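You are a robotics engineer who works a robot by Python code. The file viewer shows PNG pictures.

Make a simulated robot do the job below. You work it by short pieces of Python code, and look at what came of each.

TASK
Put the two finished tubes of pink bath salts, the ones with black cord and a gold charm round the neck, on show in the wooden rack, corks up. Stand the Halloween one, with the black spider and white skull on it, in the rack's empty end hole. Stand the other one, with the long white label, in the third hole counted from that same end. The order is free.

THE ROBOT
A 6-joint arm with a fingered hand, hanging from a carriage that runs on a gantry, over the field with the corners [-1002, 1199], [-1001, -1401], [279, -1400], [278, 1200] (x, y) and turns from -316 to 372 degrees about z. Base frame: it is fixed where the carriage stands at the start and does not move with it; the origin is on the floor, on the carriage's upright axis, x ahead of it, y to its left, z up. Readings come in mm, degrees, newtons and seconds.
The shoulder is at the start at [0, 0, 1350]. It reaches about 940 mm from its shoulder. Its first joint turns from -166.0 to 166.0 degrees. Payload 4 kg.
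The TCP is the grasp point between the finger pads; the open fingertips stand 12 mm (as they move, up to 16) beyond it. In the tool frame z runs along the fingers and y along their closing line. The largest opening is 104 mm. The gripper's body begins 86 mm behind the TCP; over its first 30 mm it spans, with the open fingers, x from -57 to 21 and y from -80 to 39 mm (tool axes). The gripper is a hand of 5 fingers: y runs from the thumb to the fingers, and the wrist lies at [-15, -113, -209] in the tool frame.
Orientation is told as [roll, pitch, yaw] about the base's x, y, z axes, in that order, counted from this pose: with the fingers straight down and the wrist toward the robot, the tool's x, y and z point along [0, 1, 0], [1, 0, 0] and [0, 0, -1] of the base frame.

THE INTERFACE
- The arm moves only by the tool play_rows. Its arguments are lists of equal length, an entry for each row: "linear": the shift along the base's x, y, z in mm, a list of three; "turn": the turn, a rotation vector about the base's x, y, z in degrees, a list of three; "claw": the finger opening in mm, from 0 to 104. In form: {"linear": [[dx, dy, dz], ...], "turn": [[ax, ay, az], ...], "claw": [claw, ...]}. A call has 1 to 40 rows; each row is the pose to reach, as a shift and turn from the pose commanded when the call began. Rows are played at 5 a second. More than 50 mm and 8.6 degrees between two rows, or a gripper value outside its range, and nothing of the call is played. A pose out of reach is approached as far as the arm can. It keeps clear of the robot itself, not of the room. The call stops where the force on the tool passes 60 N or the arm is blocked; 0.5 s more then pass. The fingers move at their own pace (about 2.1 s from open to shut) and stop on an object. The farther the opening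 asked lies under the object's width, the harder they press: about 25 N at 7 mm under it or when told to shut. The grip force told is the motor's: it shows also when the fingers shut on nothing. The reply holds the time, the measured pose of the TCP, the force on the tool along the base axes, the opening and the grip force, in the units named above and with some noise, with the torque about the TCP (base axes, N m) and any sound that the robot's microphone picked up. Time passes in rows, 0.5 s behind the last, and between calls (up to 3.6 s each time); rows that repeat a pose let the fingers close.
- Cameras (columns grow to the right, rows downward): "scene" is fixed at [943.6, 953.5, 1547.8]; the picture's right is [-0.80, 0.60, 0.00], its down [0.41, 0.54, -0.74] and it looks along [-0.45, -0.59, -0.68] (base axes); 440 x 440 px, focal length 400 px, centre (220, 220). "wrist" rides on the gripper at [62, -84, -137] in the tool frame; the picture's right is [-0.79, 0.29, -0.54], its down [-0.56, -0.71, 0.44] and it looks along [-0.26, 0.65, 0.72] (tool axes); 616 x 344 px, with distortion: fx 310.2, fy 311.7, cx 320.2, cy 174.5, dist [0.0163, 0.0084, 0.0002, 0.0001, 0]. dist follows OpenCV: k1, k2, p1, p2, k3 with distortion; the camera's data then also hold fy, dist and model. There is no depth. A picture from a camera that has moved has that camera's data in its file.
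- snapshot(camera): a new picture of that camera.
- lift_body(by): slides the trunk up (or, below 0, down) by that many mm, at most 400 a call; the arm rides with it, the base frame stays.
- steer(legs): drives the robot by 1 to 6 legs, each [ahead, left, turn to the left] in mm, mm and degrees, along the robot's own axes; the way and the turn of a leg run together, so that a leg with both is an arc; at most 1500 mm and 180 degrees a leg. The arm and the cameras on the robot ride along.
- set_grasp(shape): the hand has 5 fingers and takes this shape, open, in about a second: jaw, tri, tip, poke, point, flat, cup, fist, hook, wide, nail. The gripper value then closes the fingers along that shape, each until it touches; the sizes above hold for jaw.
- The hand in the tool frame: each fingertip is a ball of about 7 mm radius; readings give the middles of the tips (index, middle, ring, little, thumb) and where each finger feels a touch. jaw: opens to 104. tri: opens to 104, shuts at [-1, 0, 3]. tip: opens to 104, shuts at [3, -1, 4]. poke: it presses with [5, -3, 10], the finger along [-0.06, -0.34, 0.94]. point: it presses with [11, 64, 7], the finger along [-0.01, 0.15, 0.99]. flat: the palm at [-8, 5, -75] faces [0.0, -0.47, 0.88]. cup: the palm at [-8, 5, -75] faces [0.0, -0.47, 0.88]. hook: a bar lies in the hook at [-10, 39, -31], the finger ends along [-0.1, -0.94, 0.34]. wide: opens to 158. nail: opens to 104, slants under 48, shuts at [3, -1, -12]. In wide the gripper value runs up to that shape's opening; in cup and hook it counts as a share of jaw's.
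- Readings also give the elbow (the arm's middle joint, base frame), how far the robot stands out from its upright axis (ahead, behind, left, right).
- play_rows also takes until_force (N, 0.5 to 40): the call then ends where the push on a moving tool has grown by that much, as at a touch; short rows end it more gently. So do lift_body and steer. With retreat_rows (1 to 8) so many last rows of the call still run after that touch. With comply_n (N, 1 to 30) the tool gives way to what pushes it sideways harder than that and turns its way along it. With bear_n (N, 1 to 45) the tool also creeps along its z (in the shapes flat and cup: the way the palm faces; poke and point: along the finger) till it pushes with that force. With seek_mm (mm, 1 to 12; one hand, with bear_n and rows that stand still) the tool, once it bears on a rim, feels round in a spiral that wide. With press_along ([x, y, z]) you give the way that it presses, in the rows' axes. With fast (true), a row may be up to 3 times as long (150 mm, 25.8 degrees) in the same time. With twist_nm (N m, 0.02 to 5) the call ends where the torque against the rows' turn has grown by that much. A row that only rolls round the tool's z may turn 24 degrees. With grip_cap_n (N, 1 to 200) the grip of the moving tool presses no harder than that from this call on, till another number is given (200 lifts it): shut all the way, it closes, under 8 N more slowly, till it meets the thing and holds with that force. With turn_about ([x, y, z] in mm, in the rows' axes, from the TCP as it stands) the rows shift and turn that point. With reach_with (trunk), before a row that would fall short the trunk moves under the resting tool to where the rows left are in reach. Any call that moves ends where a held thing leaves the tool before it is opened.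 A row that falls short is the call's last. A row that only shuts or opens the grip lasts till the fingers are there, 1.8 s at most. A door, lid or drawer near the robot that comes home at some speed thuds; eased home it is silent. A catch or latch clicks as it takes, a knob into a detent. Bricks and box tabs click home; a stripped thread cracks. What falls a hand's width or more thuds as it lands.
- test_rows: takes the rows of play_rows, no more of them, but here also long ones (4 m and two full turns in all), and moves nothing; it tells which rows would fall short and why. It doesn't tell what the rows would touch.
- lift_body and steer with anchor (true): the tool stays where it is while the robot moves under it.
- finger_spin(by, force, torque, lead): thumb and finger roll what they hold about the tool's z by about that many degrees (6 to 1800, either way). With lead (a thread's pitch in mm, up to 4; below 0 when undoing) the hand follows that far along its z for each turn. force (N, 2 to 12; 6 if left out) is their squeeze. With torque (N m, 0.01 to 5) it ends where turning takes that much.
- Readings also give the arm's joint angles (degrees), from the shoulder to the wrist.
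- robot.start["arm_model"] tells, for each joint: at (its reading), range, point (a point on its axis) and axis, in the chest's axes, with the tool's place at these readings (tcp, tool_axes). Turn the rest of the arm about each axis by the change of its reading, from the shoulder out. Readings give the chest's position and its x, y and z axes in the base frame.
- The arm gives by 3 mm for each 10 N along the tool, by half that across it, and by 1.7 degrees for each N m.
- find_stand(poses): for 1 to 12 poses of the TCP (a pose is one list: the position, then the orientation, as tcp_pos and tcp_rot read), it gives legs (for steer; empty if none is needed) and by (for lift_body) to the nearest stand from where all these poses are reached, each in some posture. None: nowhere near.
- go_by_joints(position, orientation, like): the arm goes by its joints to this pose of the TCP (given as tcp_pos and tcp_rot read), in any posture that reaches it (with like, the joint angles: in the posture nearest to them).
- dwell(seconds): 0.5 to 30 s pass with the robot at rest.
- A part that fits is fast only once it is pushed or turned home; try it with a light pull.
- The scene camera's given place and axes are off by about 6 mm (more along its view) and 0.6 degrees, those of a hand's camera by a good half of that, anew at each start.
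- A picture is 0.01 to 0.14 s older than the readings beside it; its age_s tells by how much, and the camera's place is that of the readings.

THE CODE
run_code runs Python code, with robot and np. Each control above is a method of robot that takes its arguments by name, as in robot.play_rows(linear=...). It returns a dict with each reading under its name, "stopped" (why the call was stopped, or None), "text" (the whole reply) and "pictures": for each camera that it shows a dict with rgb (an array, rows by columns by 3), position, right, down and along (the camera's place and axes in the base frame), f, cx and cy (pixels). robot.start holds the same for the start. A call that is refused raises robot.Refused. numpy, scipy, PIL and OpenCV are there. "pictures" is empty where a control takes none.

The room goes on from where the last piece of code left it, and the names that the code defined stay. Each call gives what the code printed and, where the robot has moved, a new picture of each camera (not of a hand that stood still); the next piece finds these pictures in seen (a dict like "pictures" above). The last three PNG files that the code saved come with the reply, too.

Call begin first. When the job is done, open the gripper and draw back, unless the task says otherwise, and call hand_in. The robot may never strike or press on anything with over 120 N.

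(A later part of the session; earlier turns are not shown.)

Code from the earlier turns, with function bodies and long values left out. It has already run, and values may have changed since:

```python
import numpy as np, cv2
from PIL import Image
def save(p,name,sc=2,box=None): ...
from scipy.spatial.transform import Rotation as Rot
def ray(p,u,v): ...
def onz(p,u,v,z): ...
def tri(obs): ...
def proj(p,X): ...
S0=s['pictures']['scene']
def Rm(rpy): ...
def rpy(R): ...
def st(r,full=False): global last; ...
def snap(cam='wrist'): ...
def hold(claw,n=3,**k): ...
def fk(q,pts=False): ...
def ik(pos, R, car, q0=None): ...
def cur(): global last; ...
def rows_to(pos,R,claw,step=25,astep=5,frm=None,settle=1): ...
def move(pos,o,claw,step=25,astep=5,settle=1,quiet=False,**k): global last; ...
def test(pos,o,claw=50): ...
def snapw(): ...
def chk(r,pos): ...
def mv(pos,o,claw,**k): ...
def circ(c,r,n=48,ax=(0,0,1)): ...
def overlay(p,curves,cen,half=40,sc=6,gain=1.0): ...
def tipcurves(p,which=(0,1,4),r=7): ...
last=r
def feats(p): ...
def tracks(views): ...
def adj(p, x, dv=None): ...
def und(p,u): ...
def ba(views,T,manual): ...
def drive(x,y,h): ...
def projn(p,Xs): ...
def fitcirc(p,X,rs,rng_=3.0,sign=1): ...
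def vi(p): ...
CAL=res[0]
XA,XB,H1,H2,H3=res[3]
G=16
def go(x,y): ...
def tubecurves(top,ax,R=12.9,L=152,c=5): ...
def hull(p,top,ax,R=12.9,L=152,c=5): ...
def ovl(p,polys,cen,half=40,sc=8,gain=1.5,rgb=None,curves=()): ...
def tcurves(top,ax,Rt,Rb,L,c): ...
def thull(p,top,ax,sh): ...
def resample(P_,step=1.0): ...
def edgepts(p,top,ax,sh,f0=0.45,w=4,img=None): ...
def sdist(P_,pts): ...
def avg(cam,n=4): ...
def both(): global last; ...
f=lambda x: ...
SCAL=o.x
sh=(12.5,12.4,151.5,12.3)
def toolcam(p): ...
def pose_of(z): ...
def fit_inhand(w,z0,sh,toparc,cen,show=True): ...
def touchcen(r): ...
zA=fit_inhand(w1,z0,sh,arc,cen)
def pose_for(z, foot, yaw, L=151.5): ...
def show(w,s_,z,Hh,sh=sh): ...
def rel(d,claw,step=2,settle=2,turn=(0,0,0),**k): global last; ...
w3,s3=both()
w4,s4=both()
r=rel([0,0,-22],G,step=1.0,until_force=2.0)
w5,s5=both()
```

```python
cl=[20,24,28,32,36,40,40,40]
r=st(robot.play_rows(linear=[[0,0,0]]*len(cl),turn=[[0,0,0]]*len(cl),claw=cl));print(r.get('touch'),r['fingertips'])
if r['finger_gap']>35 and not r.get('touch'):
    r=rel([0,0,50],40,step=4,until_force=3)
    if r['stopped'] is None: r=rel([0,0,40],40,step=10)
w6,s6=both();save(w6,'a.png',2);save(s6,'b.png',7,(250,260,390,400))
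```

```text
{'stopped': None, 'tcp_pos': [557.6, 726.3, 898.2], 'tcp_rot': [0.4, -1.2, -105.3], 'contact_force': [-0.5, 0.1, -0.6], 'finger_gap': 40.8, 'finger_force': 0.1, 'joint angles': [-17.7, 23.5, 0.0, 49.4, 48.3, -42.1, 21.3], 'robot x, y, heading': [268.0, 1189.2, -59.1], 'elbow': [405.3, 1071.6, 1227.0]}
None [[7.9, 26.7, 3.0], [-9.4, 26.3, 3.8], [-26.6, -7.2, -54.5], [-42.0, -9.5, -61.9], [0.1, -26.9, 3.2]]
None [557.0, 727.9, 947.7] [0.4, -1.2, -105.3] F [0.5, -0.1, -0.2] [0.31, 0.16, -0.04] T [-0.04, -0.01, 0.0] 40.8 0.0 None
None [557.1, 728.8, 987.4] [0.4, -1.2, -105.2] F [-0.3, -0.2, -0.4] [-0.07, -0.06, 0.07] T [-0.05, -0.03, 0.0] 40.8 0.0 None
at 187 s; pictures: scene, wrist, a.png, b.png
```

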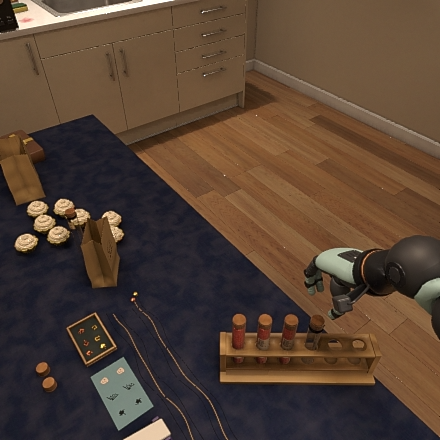

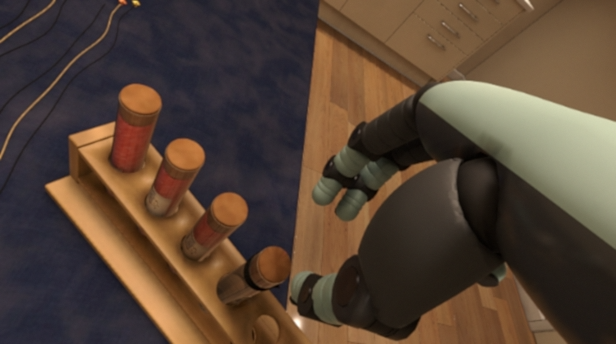

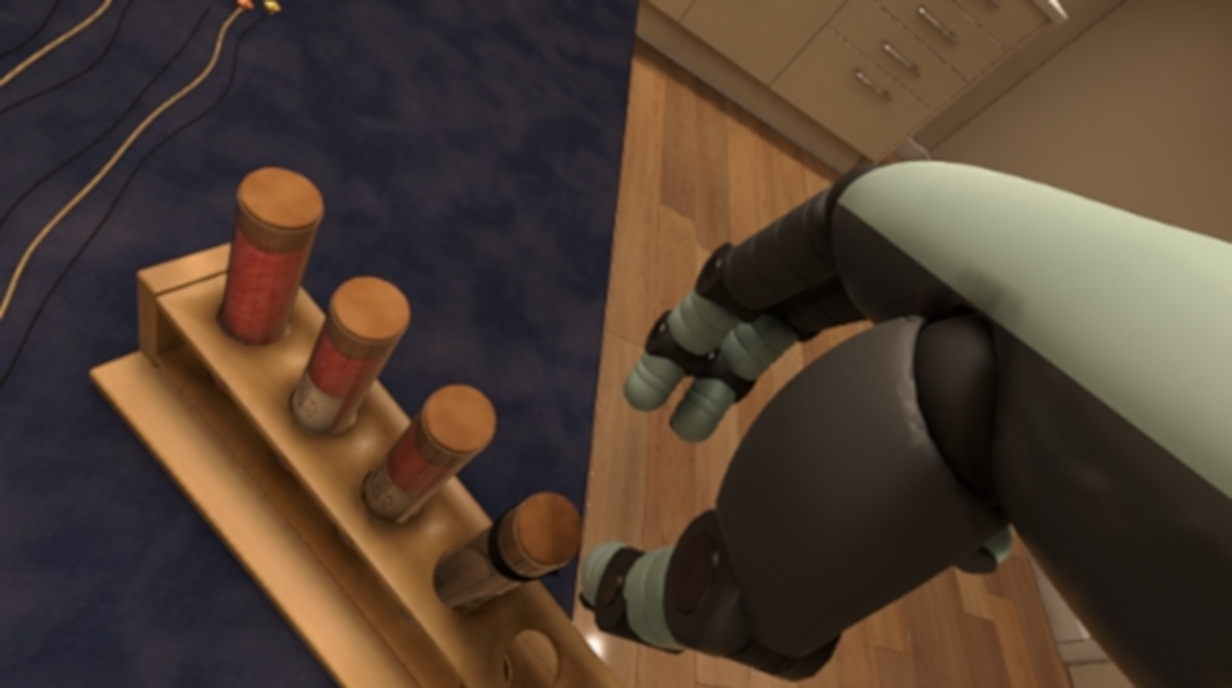

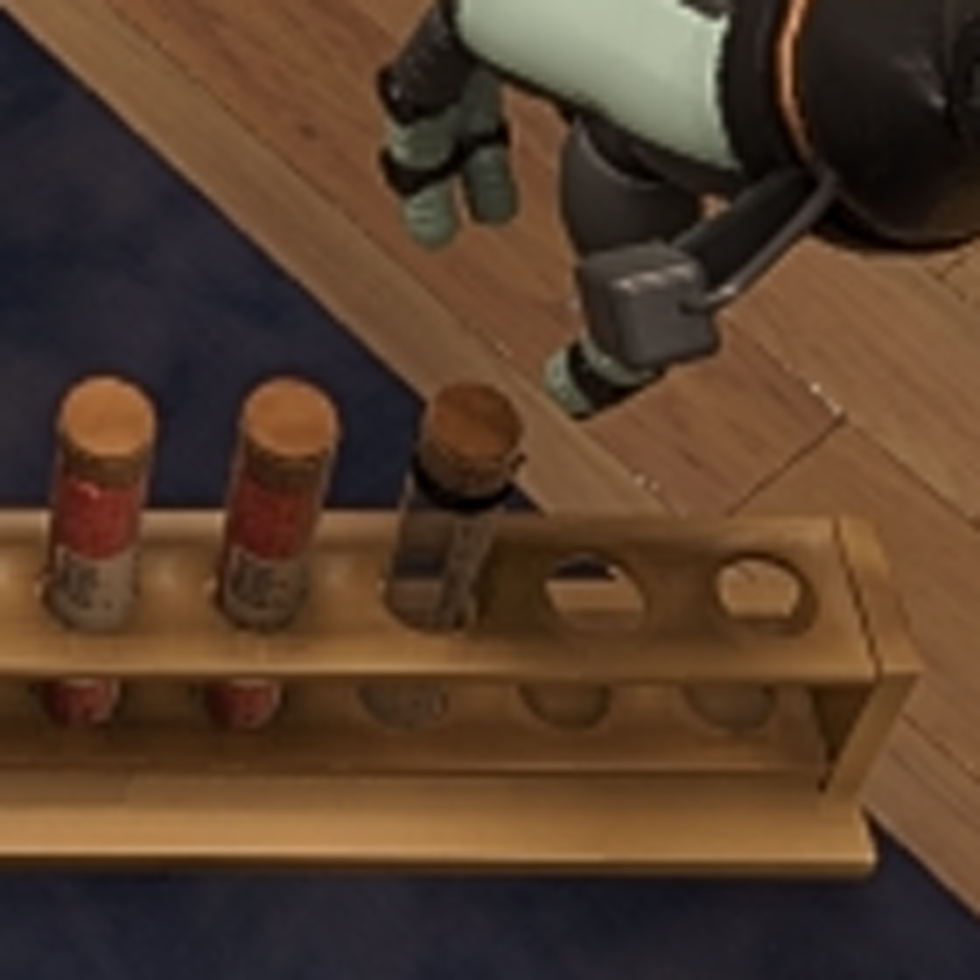

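```python
mv((545,722,1005),[0,0,-90],58)
mv((540,720,1030),[0,0,-59],58)
go(200,135)
st(robot.steer(legs=[[0,0,-last['robot x, y, heading'][2]]]))
print(test((XB[0],XB[1],889),[0,0,15]))
mv((XB[0],XB[1],1000),[0,0,15],54)
mv((XB[0],XB[1],955),[0,0,15],54,step=12)
wB,sB=both();pc=adj(wB,CAL)
Image.fromarray(ovl(pc,[thull(pc,XB,(0,0,-1),sh)],(270,250),90,6,1.5,curves=[circ(XB,12.3)])).save('a.png')
```

```text
{'stopped': None, 'tcp_pos': [545.7, 720.3, 1006.7], 'tcp_rot': [-0.1, -0.2, -90.0], 'contact_force': [0.3, -0.4, -0.2], 'finger_gap': 55.9, 'finger_force': 0.2, 'joint angles': [-13.8, 16.7, 0.0, 82.0, 54.8, -58.4, -11.9], 'robot x, y, heading': [268.0, 1189.2, -59.1], 'elbow': [369.0, 1089.3, 1207.5]}
{'stopped': None, 'tcp_pos': [539.2, 719.8, 1028.8], 'tcp_rot': [-0.2, -0.2, -58.8], 'contact_force': [0.4, 0.3, -0.2], 'finger_gap': 55.9, 'finger_force': 0.1, 'joint angles': [4.4, 10.6, 0.0, 93.5, -6.4, -66.8, 2.3], 'robot x, y, heading': [268.0, 1189.2, -59.1], 'elbow': [312.9, 1092.6, 1195.3]}
{'stopped': None, 'tcp_pos': [466.2, -354.3, 1028.6], 'tcp_rot': [0.0, -0.1, -59.1], 'contact_force': [-0.2, -0.3, 0.4], 'finger_gap': 55.9, 'finger_force': 0.1, 'joint angles': [4.4, 10.6, 0.0, 93.5, -6.6, -66.8, 2.5], 'robot x, y, heading': [198.4, 114.2, -59.1], 'elbow': [243.8, 22.7, 1193.6]}
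{'stopped': None, 'tcp_pos': [739.0, 112.3, 1028.2], 'tcp_rot': [-0.1, -0.3, 0.6], 'contact_force': [-0.3, -0.3, -0.6], 'finger_gap': 55.9, 'finger_force': 0.1, 'joint angles': [4.4, 10.6, 0.0, 93.5, -6.4, -66.8, 2.4], 'robot x, y, heading': [199.2, 117.3, 0.5], 'elbow': [302.0, 111.0, 1196.0]}
every row is in reach
fingertips at the last pose, as now bent (base frame): [[836.0, 159.0, 887.0], [841.0, 140.0, 886.0], [803.0, 114.0, 945.0], [805.0, 97.0, 952.0], [768.0, 131.0, 887.0]]
{'stopped': None, 'tcp_pos': [803.6, 140.9, 999.9], 'tcp_rot': [0.0, 0.2, 14.8], 'contact_force': [0.1, -0.5, -0.3], 'finger_gap': 53.1, 'finger_force': 0.1, 'joint angles': [6.1, 22.9, 0.0, 71.0, -22.4, -56.8, 2.4], 'robot x, y, heading': [199.2, 117.3, 0.5], 'elbow': [375.1, 99.2, 1227.7]}
{'stopped': None, 'tcp_pos': [803.0, 140.4, 957.5], 'tcp_rot': [0.0, -0.2, 15.1], 'contact_force': [0.4, -0.9, 0.5], 'finger_gap': 53.1, 'finger_force': 0.0, 'joint angles': [5.7, 23.3, 0.0, 62.3, -18.4, -48.6, -2.4], 'robot x, y, heading': [199.2, 117.3, 0.5], 'elbow': [381.2, 101.8, 1227.6]}
at 202 s; pictures: scene, wrist, a.png
```

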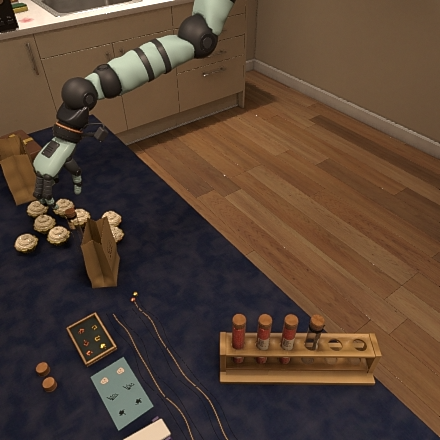

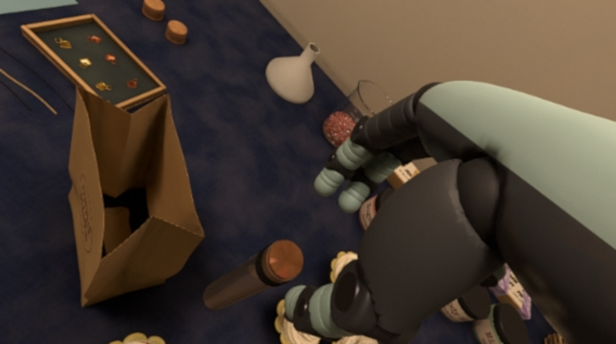

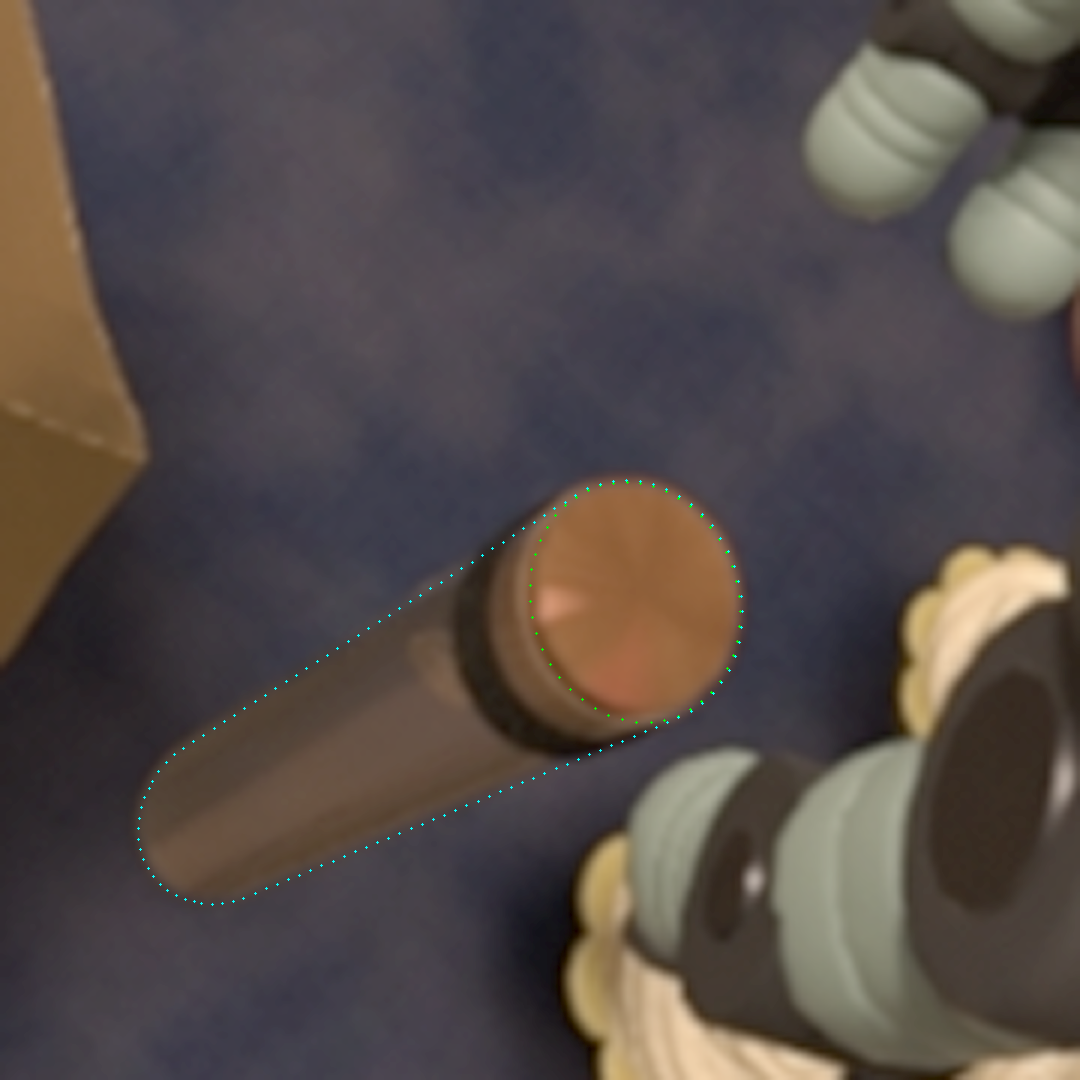

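```python
gB=XB-Rm([0,0,15])@np.array([-2.2,2.2,0]);gB[2]=890;print(gB)
r=move((gB[0],gB[1],935),[0,0,15],52,step=8,settle=2)
r=move(gB,[0,0,15],52,step=5,settle=2,until_force=3);print(r.get('touch'))
wB,sB=both();pc=adj(wB,CAL);wt=toolcam(wB)
Image.fromarray(ovl(wt,[thull(wt,np.array([-2.2,2.2,-30.]),(0,0,1),sh)],(300,250),90,6,1.5,curves=[circ([-2.2,2.2,-30.],12.3)])).save('a.png')
save(sB,'b.png',8,(20,140,140,280))
```

```text
[800.2 142.7 890. ]
{'stopped': None, 'tcp_pos': [799.4, 142.2, 933.0], 'tcp_rot': [0.0, -0.2, 15.2], 'contact_force': [0.6, 0.2, 0.8], 'finger_gap': 52.0, 'finger_force': 0.1, 'joint angles': [5.2, 23.7, 0.0, 57.3, -16.6, -44.2, -4.3], 'robot x, y, heading': [199.2, 117.3, 0.5], 'elbow': [382.2, 100.5, 1228.8]}
{'stopped': None, 'tcp_pos': [800.7, 143.3, 891.7], 'tcp_rot': [-0.2, 0.1, 14.8], 'contact_force': [0.6, -0.3, 0.4], 'finger_gap': 52.0, 'finger_force': 0.0, 'joint angles': [4.4, 27.4, 0.0, 43.5, -13.3, -34.7, -7.6], 'robot x, y, heading': [199.2, 117.3, 0.5], 'elbow': [401.8, 103.5, 1241.1]}
None
at 206 s; pictures: scene, wrist, a.png, b.png
```

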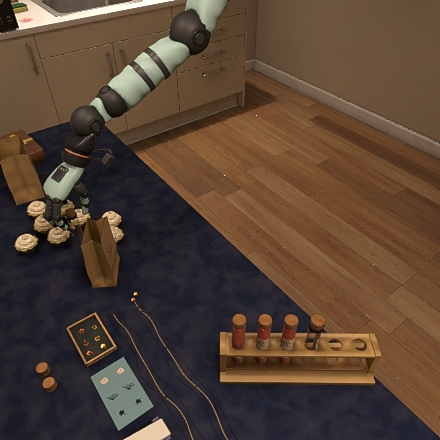

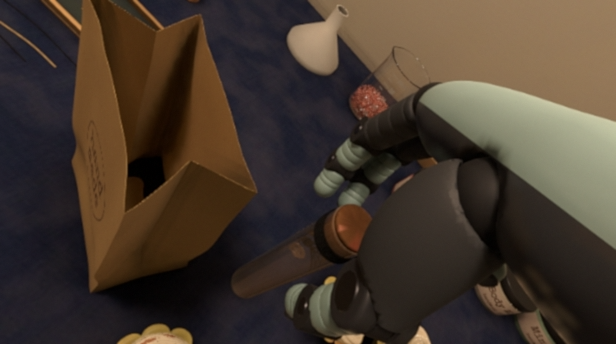

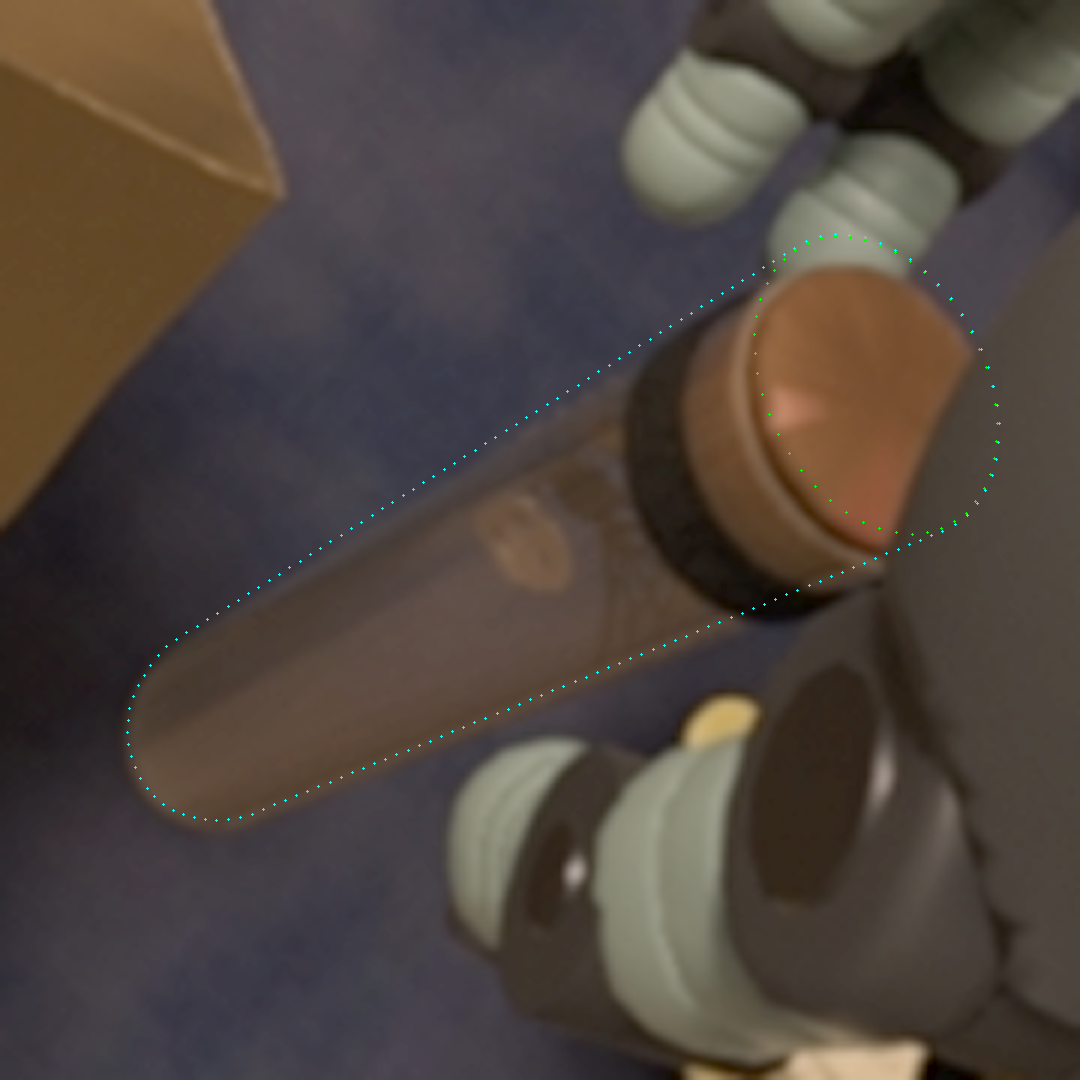

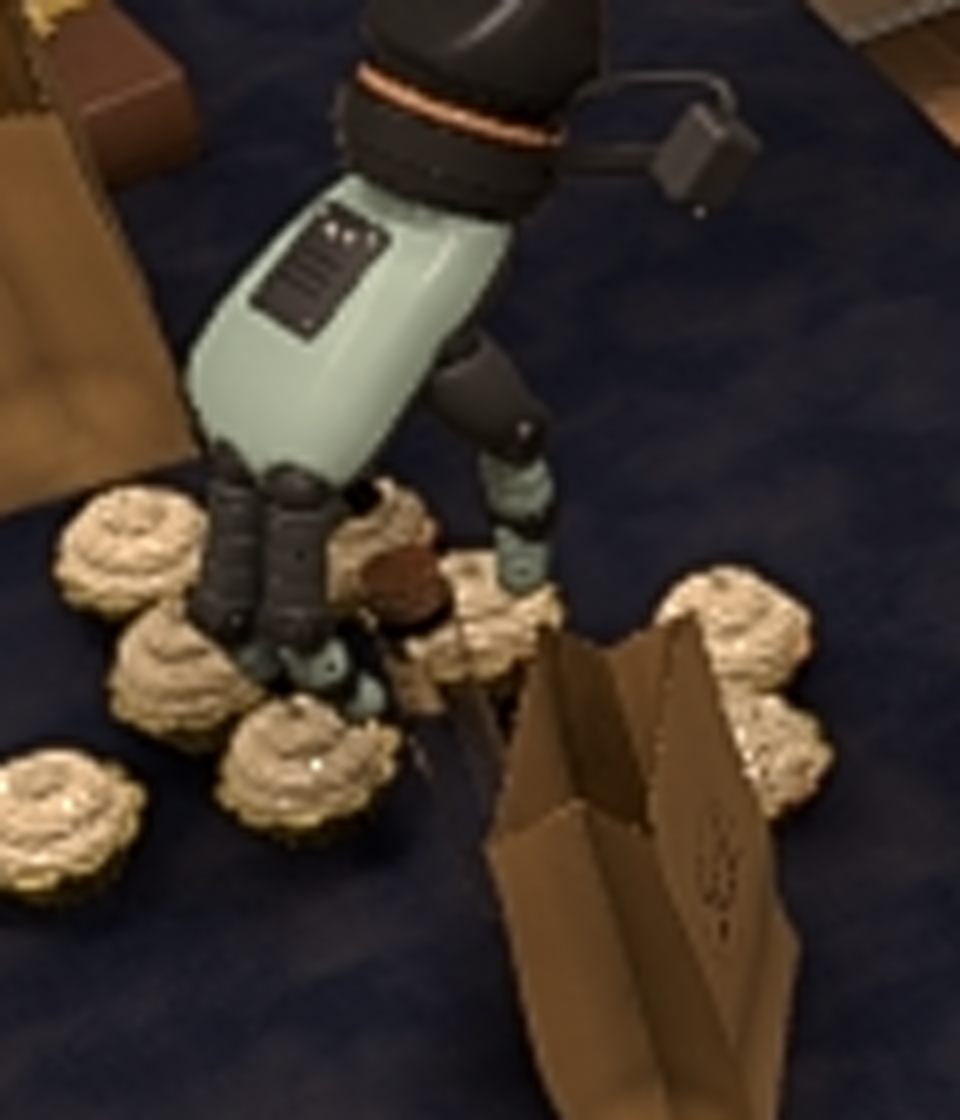

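```python
r=rel([-1.1,-0.6,-1.7],52,step=3)
cl=[46,40,36,33,30,28,26,24,22,20,18,16,16,16]
r=st(robot.play_rows(linear=[[0,0,0]]*len(cl),turn=[[0,0,0]]*len(cl),claw=cl,grip_cap_n=12));print(r.get('touch'),r['fingertips'])
wB2,sB2=both();wt=toolcam(wB2);tcpB=np.array(last['tcp_pos'])
Image.fromarray(ovl(wt,[thull(wt,np.array([-2.2,2.2,-30.]),(0,0,1),sh)],(300,250),90,6,1.5,curves=[circ([-2.2,2.2,-30.],12.3)])).save('a.png')
```

```text
None [799.1, 143.2, 888.1] [-0.2, 0.1, 14.8] F [0.8, -0.1, -0.5] [0.2, 0.21, 0.17] T [-0.02, -0.02, 0.01] 52.0 0.0 None
{'stopped': None, 'tcp_pos': [799.1, 143.2, 888.0], 'tcp_rot': [-0.2, 0.1, 14.8], 'contact_force': [-0.3, 0.9, 0.0], 'finger_gap': 19.5, 'finger_force': 11.2, 'joint angles': [4.5, 27.5, 0.0, 43.0, -13.3, -34.3, -7.7], 'robot x, y, heading': [199.2, 117.3, 0.5], 'elbow': [402.2, 103.4, 1242.7]}
[[2.8, 11.2, 4.3], [-8.0, 14.1, 3.1], None, None, [-2.4, -10.3, 2.6]] [[7.4, 14.5, 4.1], [-10.5, 18.2, 3.0], [-26.4, -4.7, -65.4], [-42.0, -8.3, -69.0], [0.0, -15.5, 1.7]]
at 212 s; pictures: scene, wrist, a.png
```

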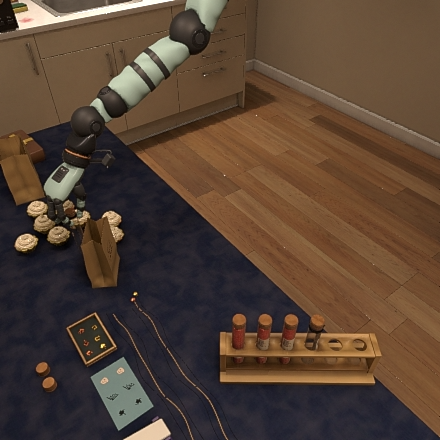

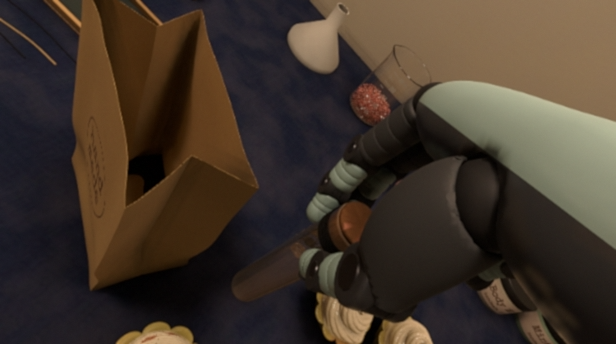

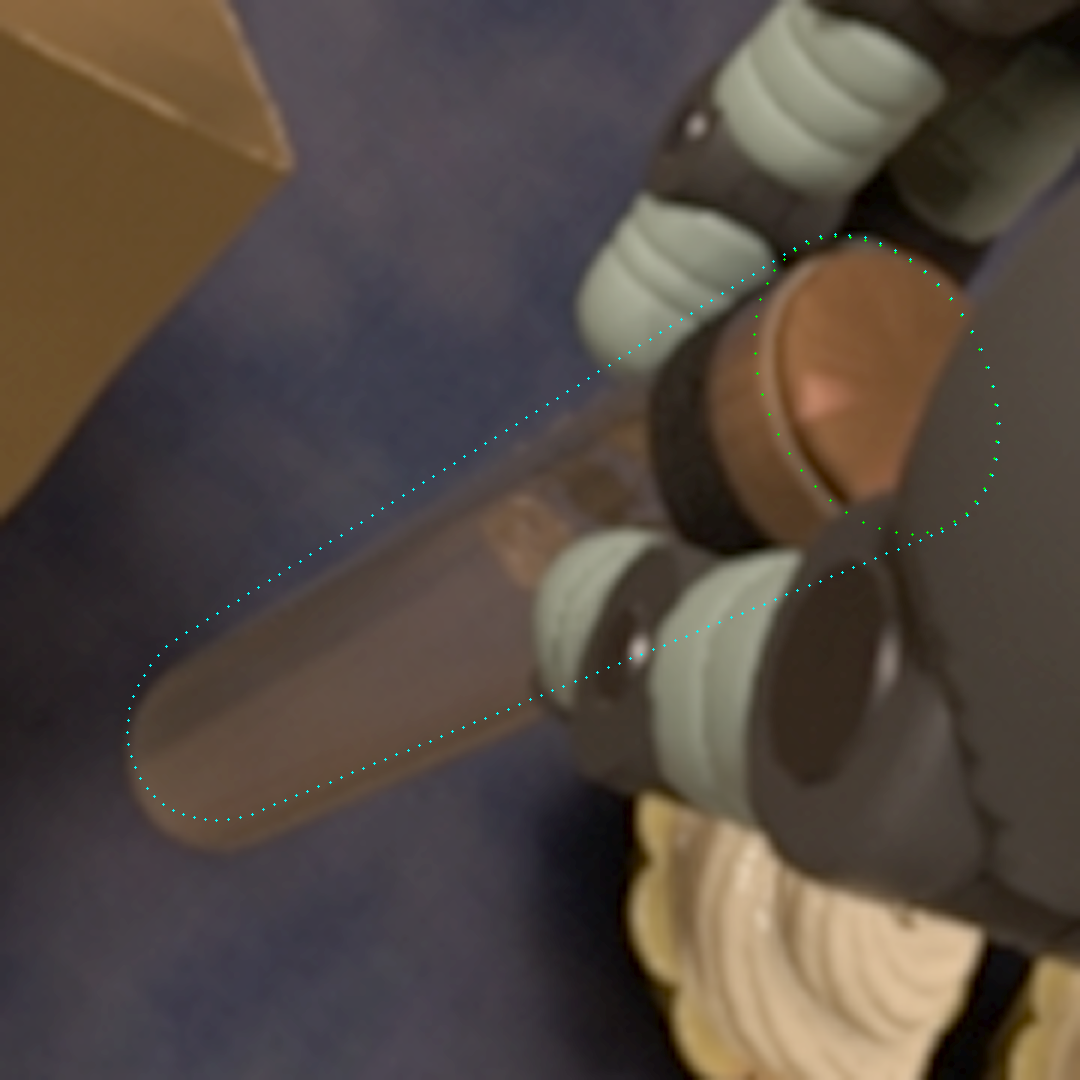

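```python
for i in range(4):
    r=robot.dwell(seconds=2);last=r;print(r['finger_gap'],r['finger_force'],r.get('touch'),r['fingertips'][:2],r['fingertips'][4],r['mean force'],touchcen(r))
wB3,sB3=both()
Image.fromarray(np.hstack([ovl(toolcam(w),[thull(wt,np.array([-2.2,2.2,-30.]),(0,0,1),sh)],(300,250),80,6,1.5) for w in (wB2,wB3)])).save('a.png')
```

```text
20.4 11.9 [[3.3, 11.7, 3.3], [-8.5, 14.6, 2.0], None, None, [-2.4, -9.7, 3.1]] [[7.4, 14.5, 4.1], [-10.5, 18.2, 3.0]] [0.0, -15.5, 1.7] [-0.11, 0.04, -0.04] [-5.2  2.5]
20.4 12.0 [[3.2, 11.5, 4.2], [-7.7, 14.4, 2.6], None, None, [-1.5, -10.1, 1.4]] [[7.4, 14.5, 4.1], [-10.5, 18.2, 3.0]] [0.0, -15.5, 1.7] [-0.03, -0.13, 0.08] [-5.   2.1]
20.0 12.4 [[3.4, 10.7, 3.7], [-7.0, 14.2, 3.2], None, None, [-1.3, -9.7, 1.1]] [[7.4, 14.5, 4.1], [-9.4, 18.7, 3.0]] [0.0, -15.5, 1.7] [0.05, -0.04, -0.07] [-5.6  1.9]
19.1 11.6 [[2.1, 11.1, 3.8], [-7.6, 12.6, 3.0], None, None, [-1.5, -11.1, 3.5]] [[6.6, 14.6, 4.2], [-9.4, 18.7, 3.0]] [1.3, -15.9, 2.6] [-0.04, 0.01, -0.03] [-4.8  0.7]
at 220 s; pictures: scene, wrist, a.png
```

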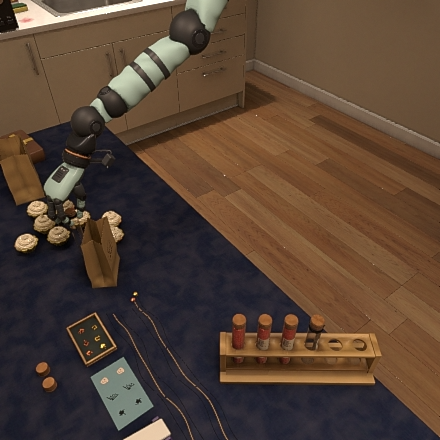

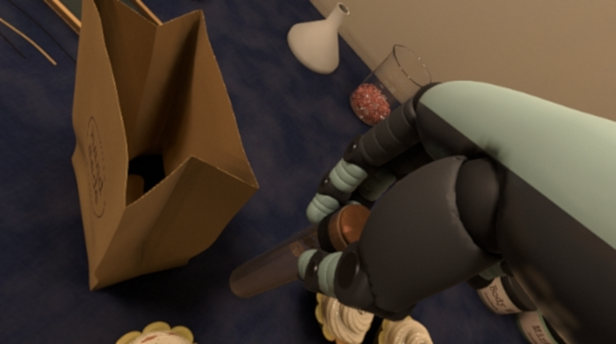

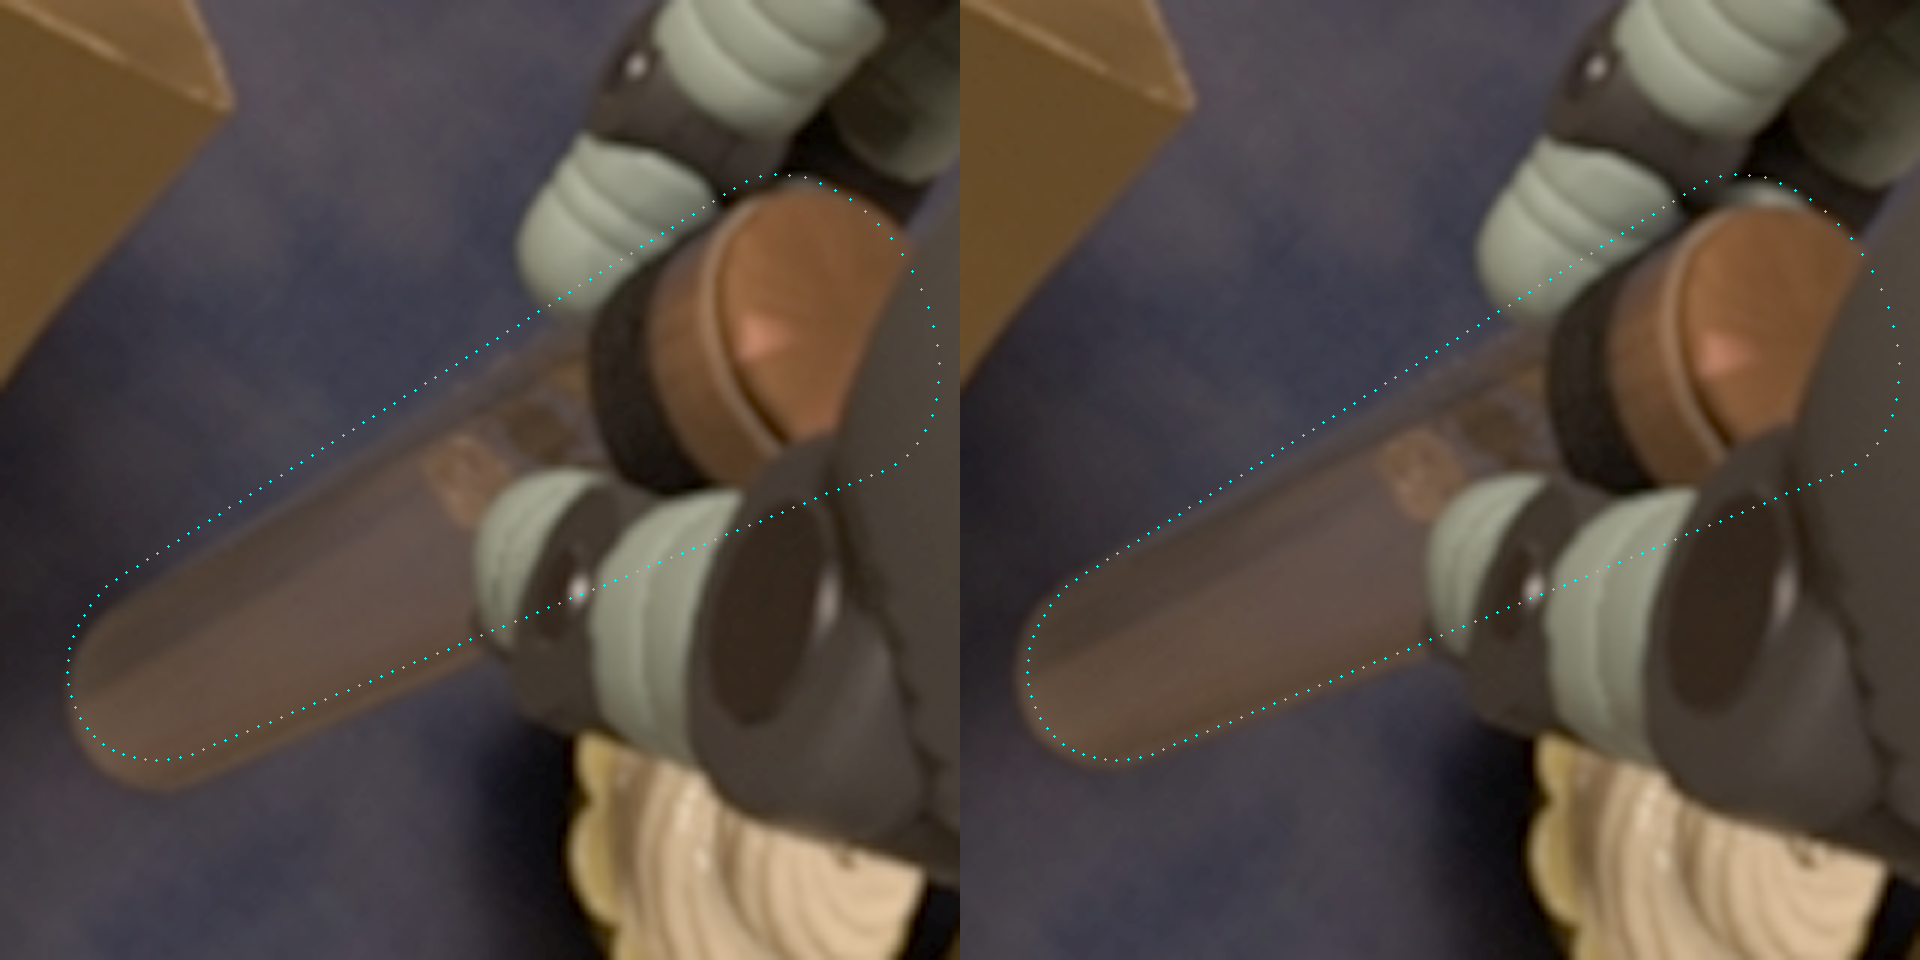

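```python
arcB=np.array([(1685,320),(1690,370),(1712,420),(1700,255),(1735,215),(1775,207),(1820,222),(1850,248)],float);arcB[:,0]-=960;arcB=arcB/6+[220,170]
zB=fit_inhand(wB3,np.array([-5,1.5,-31,3,0.]),sh,arcB,np.array([-5.1,1.5]));print(np.round(zB,2).tolist())
top,ax=pose_of(zB);R=Rm(last['tcp_rot']);tp=np.array(last['tcp_pos'])
print('top',tp+R@top,'foot',tp+R@(top+ax*151.5),'axis',np.round(R@ax,3).tolist(),XB)
wt=toolcam(wB3);sc=adj(sB3,SCAL)
Image.fromarray(ovl(wt,[thull(wt,top,ax,sh)],(300,250),80,6,1.5,curves=[circ(top,12.2,48,ax)])).save('a.png')
```

```text
[-5.19, 0.97, -29.95, 4.13, 0.09]
top [801.4 138.5 918. ] foot [800.2 142.3 766.5] axis [-0.008, 0.025, -1.0] [802.9 141.1 920.2]
at 220 s; pictures: a.png
```

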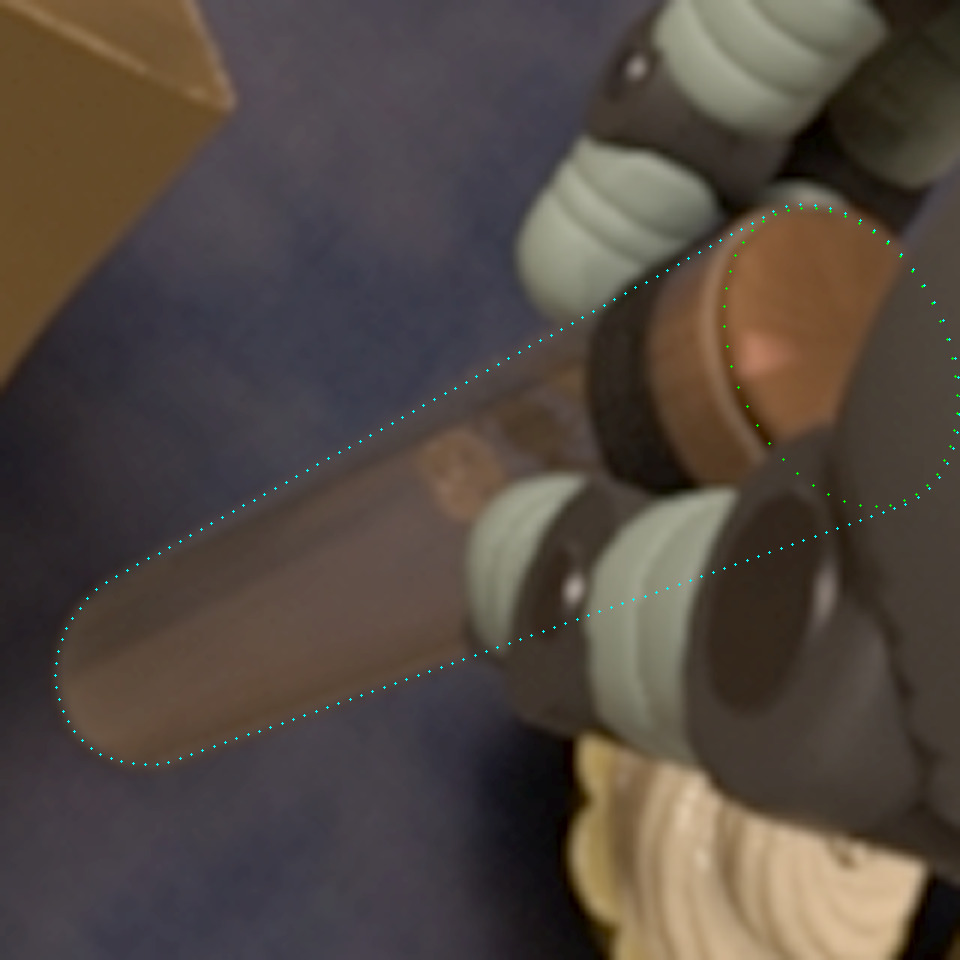

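```python
a=R@ax;v=np.cross(a,[0,0,-1]);rv=np.degrees(v);foot=R@(top+ax*151.5)
d=foot-Rot.from_rotvec(v).apply(foot);print(rv,d)
r=rel([d[0],d[1],0],G,step=1,turn=rv)
r=rel([0,0,-3],G,step=0.4,until_force=1.2)
wB4,sB4=both();print(last['mean force'],touchcen(last))
wt=toolcam(wB4)
Image.fromarray(ovl(wt,[thull(wt,top,ax,sh)],(300,250),80,6,1.5,curves=[circ(top,12.2,48,ax)])).save('a.png')
```

```text
[-1.4 -0.4 -0. ] [-0.9  3.  -0.1]
None [798.5, 146.2, 888.7] [-1.5, 0.4, 14.8] F [0.0, -0.7, 0.6] [0.18, 0.0, 0.2] T [-0.02, 0.03, -0.03] 18.1 8.4 [[3.2, 11.4, 4.4], [-8.4, 12.8, 2.4], None, None, [-1.6, -10.6, 2.9]]
stopped in row 4: the force on the tool changed by as much as was asked; the commanded pose now lies on the row's line, as far along as the tool got [798.9, 146.3, 888.5] [-1.5, 0.4, 14.8] F [-0.8, 0.4, 0.9] None T [0.04, 0.01, 0.03] 18.3 8.9 [[2.1, 11.0, 3.5], [-8.7, 13.1, 3.0], None, None, [-1.4, -11.7, 3.1]]
[-0.31, 0.05, 0.8] [-4.1  0.8]
at 223 s; pictures: scene, wrist, a.png
```

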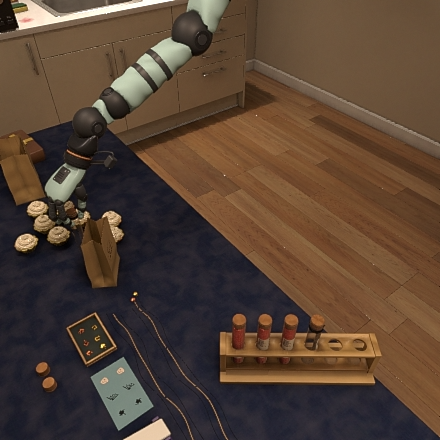

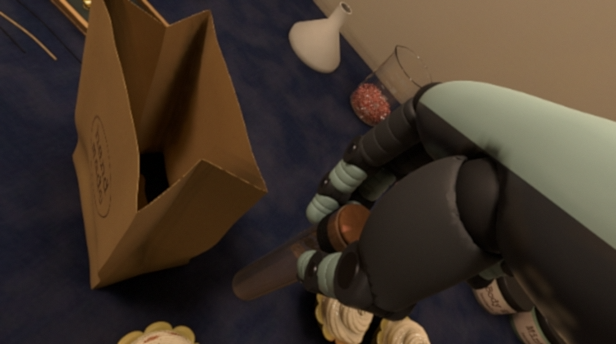

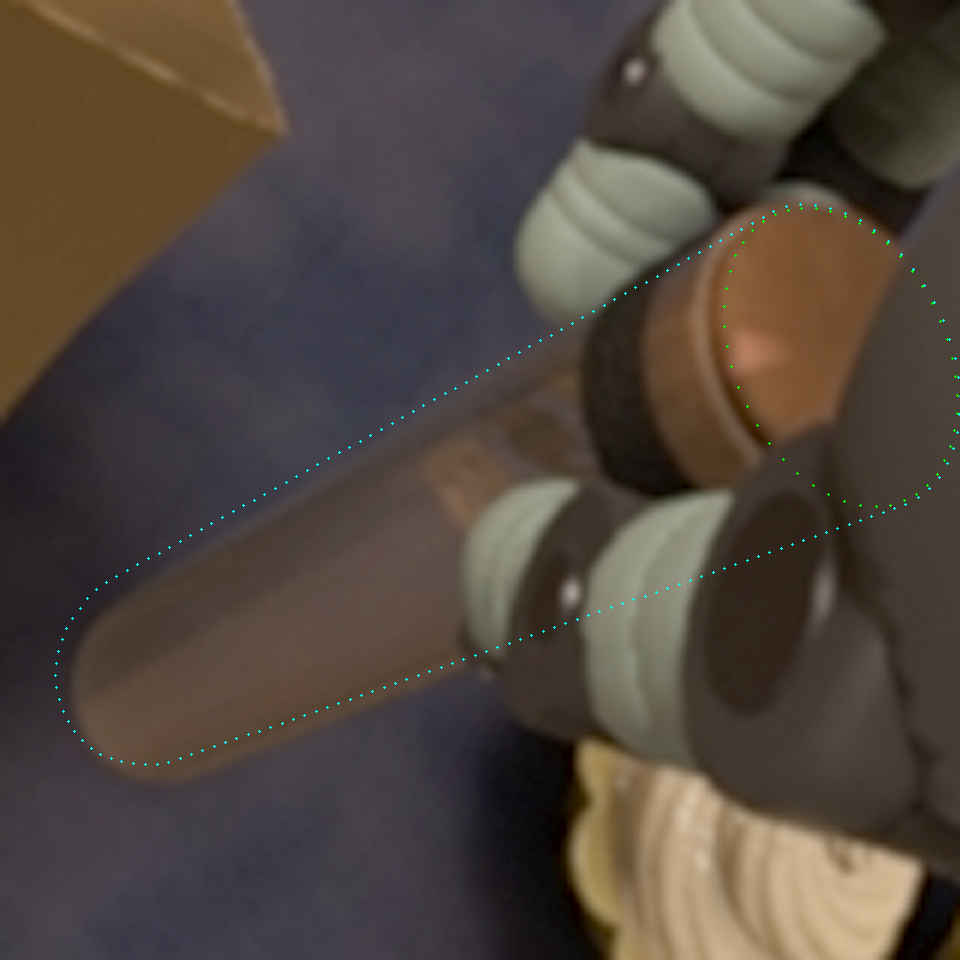

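```python
r=rel([0.3,-1.4,0],G,step=1,turn=[0.7,0,0])
cl=[19,22,22,25,25,28,28,31,31,34,34,38,38,38]
r=st(robot.play_rows(linear=[[0,0,0]]*len(cl),turn=[[0,0,0]]*len(cl),claw=cl));print(r.get('touch'),r['fingertips'])
last=robot.dwell(seconds=1.5)
wB5,sB5=both();wt=toolcam(wB5)
R=Rm(last['tcp_rot']);axv=R.T@np.array([0,0,-1.])
Image.fromarray(ovl(wt,[thull(wt,top,axv,sh)],(300,250),80,6,1.5,curves=[circ(top,12.2,48,axv)])).save('a.png')
Image.fromarray(overlay(wt,[],(300,250),80,6,1.5)).save('b.png')
```

```text
None [798.2, 144.2, 889.4] [-1.2, 0.0, 14.8] F [0.6, -0.6, 1.1] [-0.66, -0.06, 0.46] T [0.0, 0.05, -0.03] 18.6 8.8 [[3.7, 11.2, 3.9], [-7.9, 12.6, 2.9], None, None, [-2.0, -11.1, 3.3]]
{'stopped': None, 'tcp_pos': [799.1, 146.0, 888.2], 'tcp_rot': [-0.8, 0.2, 14.8], 'contact_force': [0.0, 0.3, 0.2], 'finger_gap': 37.1, 'finger_force': 0.1, 'joint angles': [3.8, 27.2, 0.0, 43.4, -12.2, -34.4, -8.2], 'robot x, y, heading': [199.2, 117.3, 0.5], 'elbow': [401.8, 107.1, 1240.8]}
None [[7.9, 26.0, 4.1], [-10.8, 26.3, 3.9], [-26.0, -7.5, -55.0], [-42.6, -9.1, -61.6], [-0.5, -27.3, 2.9]]
at 230 s; pictures: scene, wrist, a.png, b.png
```

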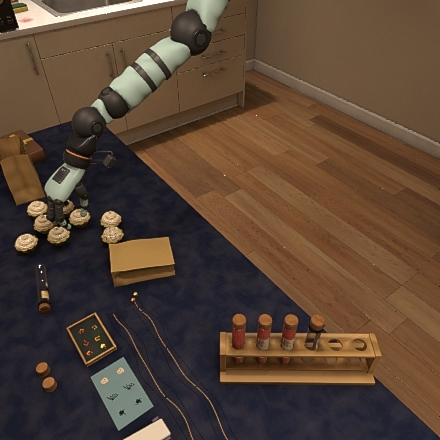

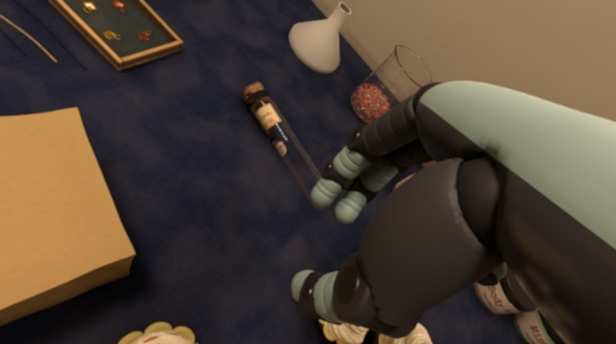

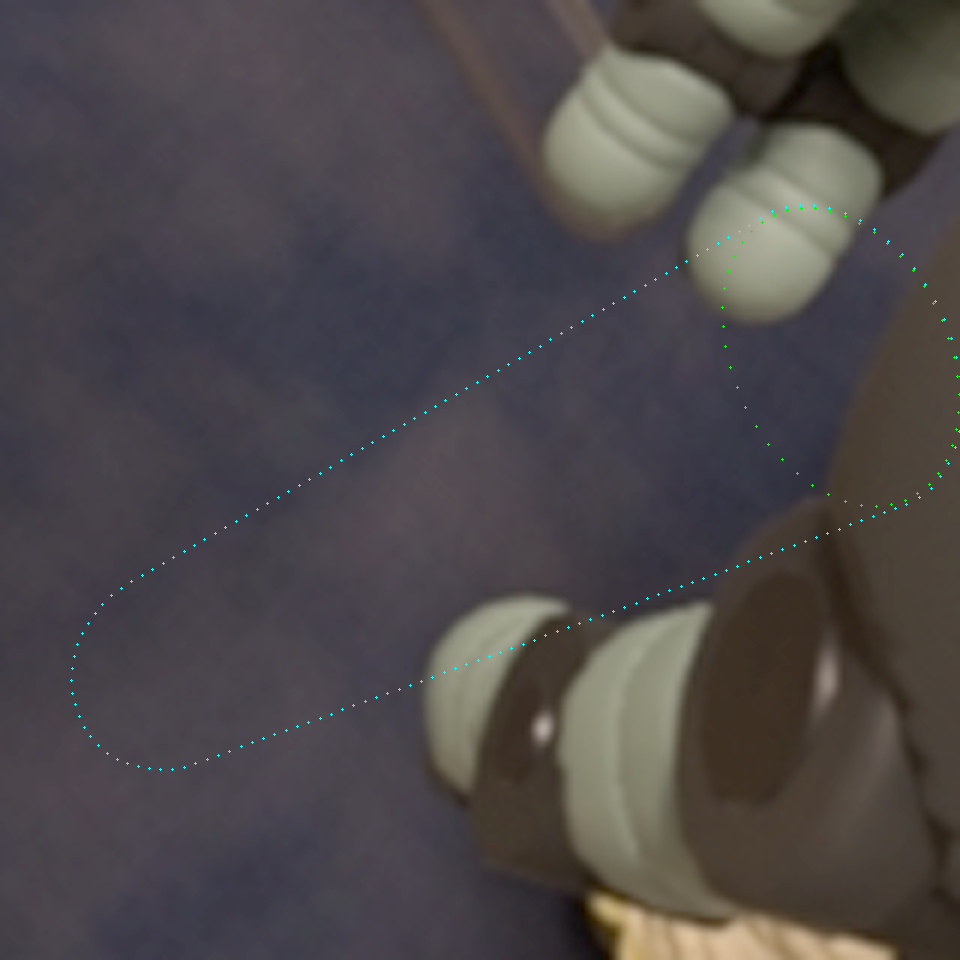

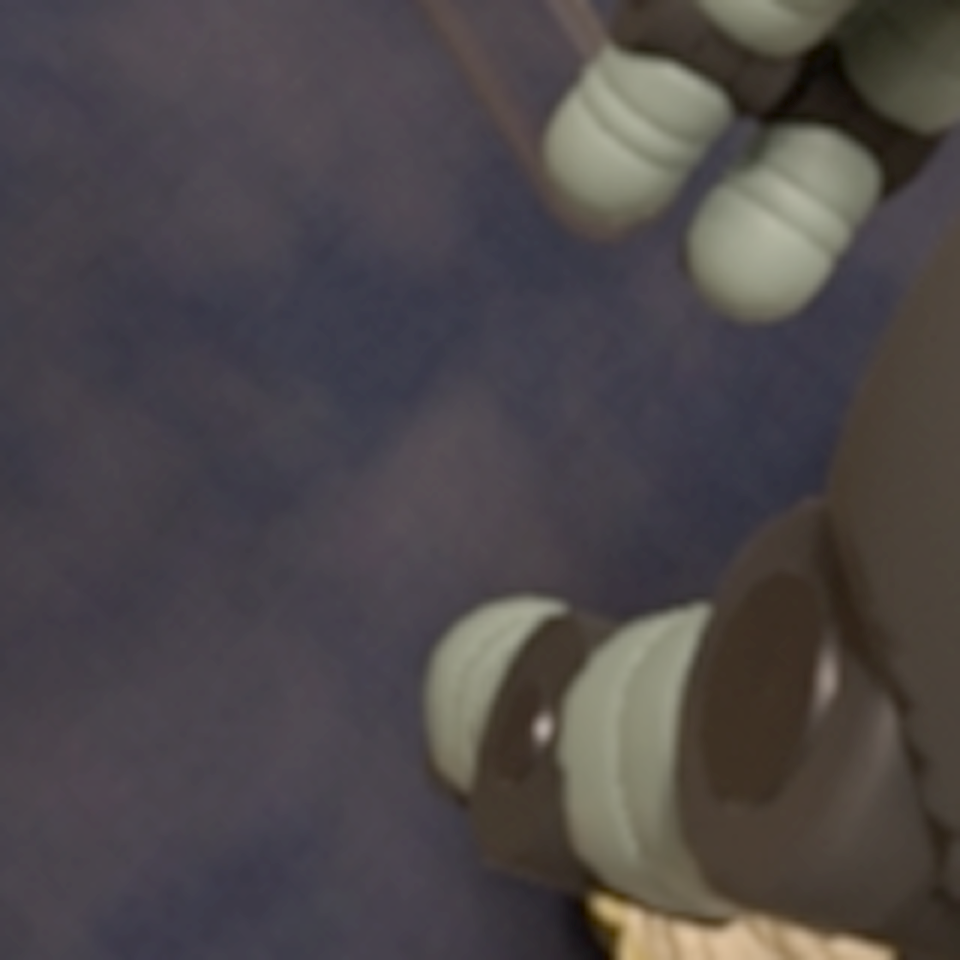

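```python
print(r['text'])
mv((799,146,1000),[0,0,15],50,step=15)
w7,s7=both();save(w7,'a.png',2);save(s7,'b.png',5,(0,170,200,370));save(S0,'c.png',5,(0,170,200,370))
```

```text
time_s: 227.6
tcp_pos: [799.1, 146.0, 888.2]
tcp_rot: [-0.8, 0.2, 14.8]
contact_force: [0.0, 0.3, 0.2]
mean force: [-0.07, -0.03, 0.09]
torque: [-0.05, 0.01, 0.0]
finger_gap: 37.1
finger_force: 0.1
shape: tri
fingertips: [[7.9, 26.0, 4.1], [-10.8, 26.3, 3.9], [-26.0, -7.5, -55.0], [-42.6, -9.1, -61.6], [-0.5, -27.3, 2.9]]
joint angles: [3.8, 27.2, 0.0, 43.4, -12.2, -34.4, -8.2]
elbow: [401.8, 107.1, 1240.8]
joints allow a turn about the tool's z of: [50.0, -20.0]
trunk travel left (down, up): [-588.0, 10.0]
robot x, y, heading: [199.2, 117.3, 0.5]
stands out: [668.0, 94.0, 112.0, 94.0]
chest position: [196.7, 116.5, 1557.6]
chest axes: [[1.0, 0.0086, 0.0], [-0.0086, 1.0, 0.0], [0.0, 0.0, 1.0]]
{'stopped': None, 'tcp_pos': [797.1, 144.9, 1000.5], 'tcp_rot': [-0.2, 0.0, 14.9], 'contact_force': [0.2, 0.5, 0.5], 'finger_gap': 48.9, 'finger_force': 0.1, 'joint angles': [5.6, 21.6, 0.0, 72.9, -21.8, -57.2, 2.4], 'robot x, y, heading': [199.2, 117.3, 0.5], 'elbow': [368.6, 103.5, 1220.7]}
at 232 s; pictures: scene, wrist, a.png, b.png, c.png
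```

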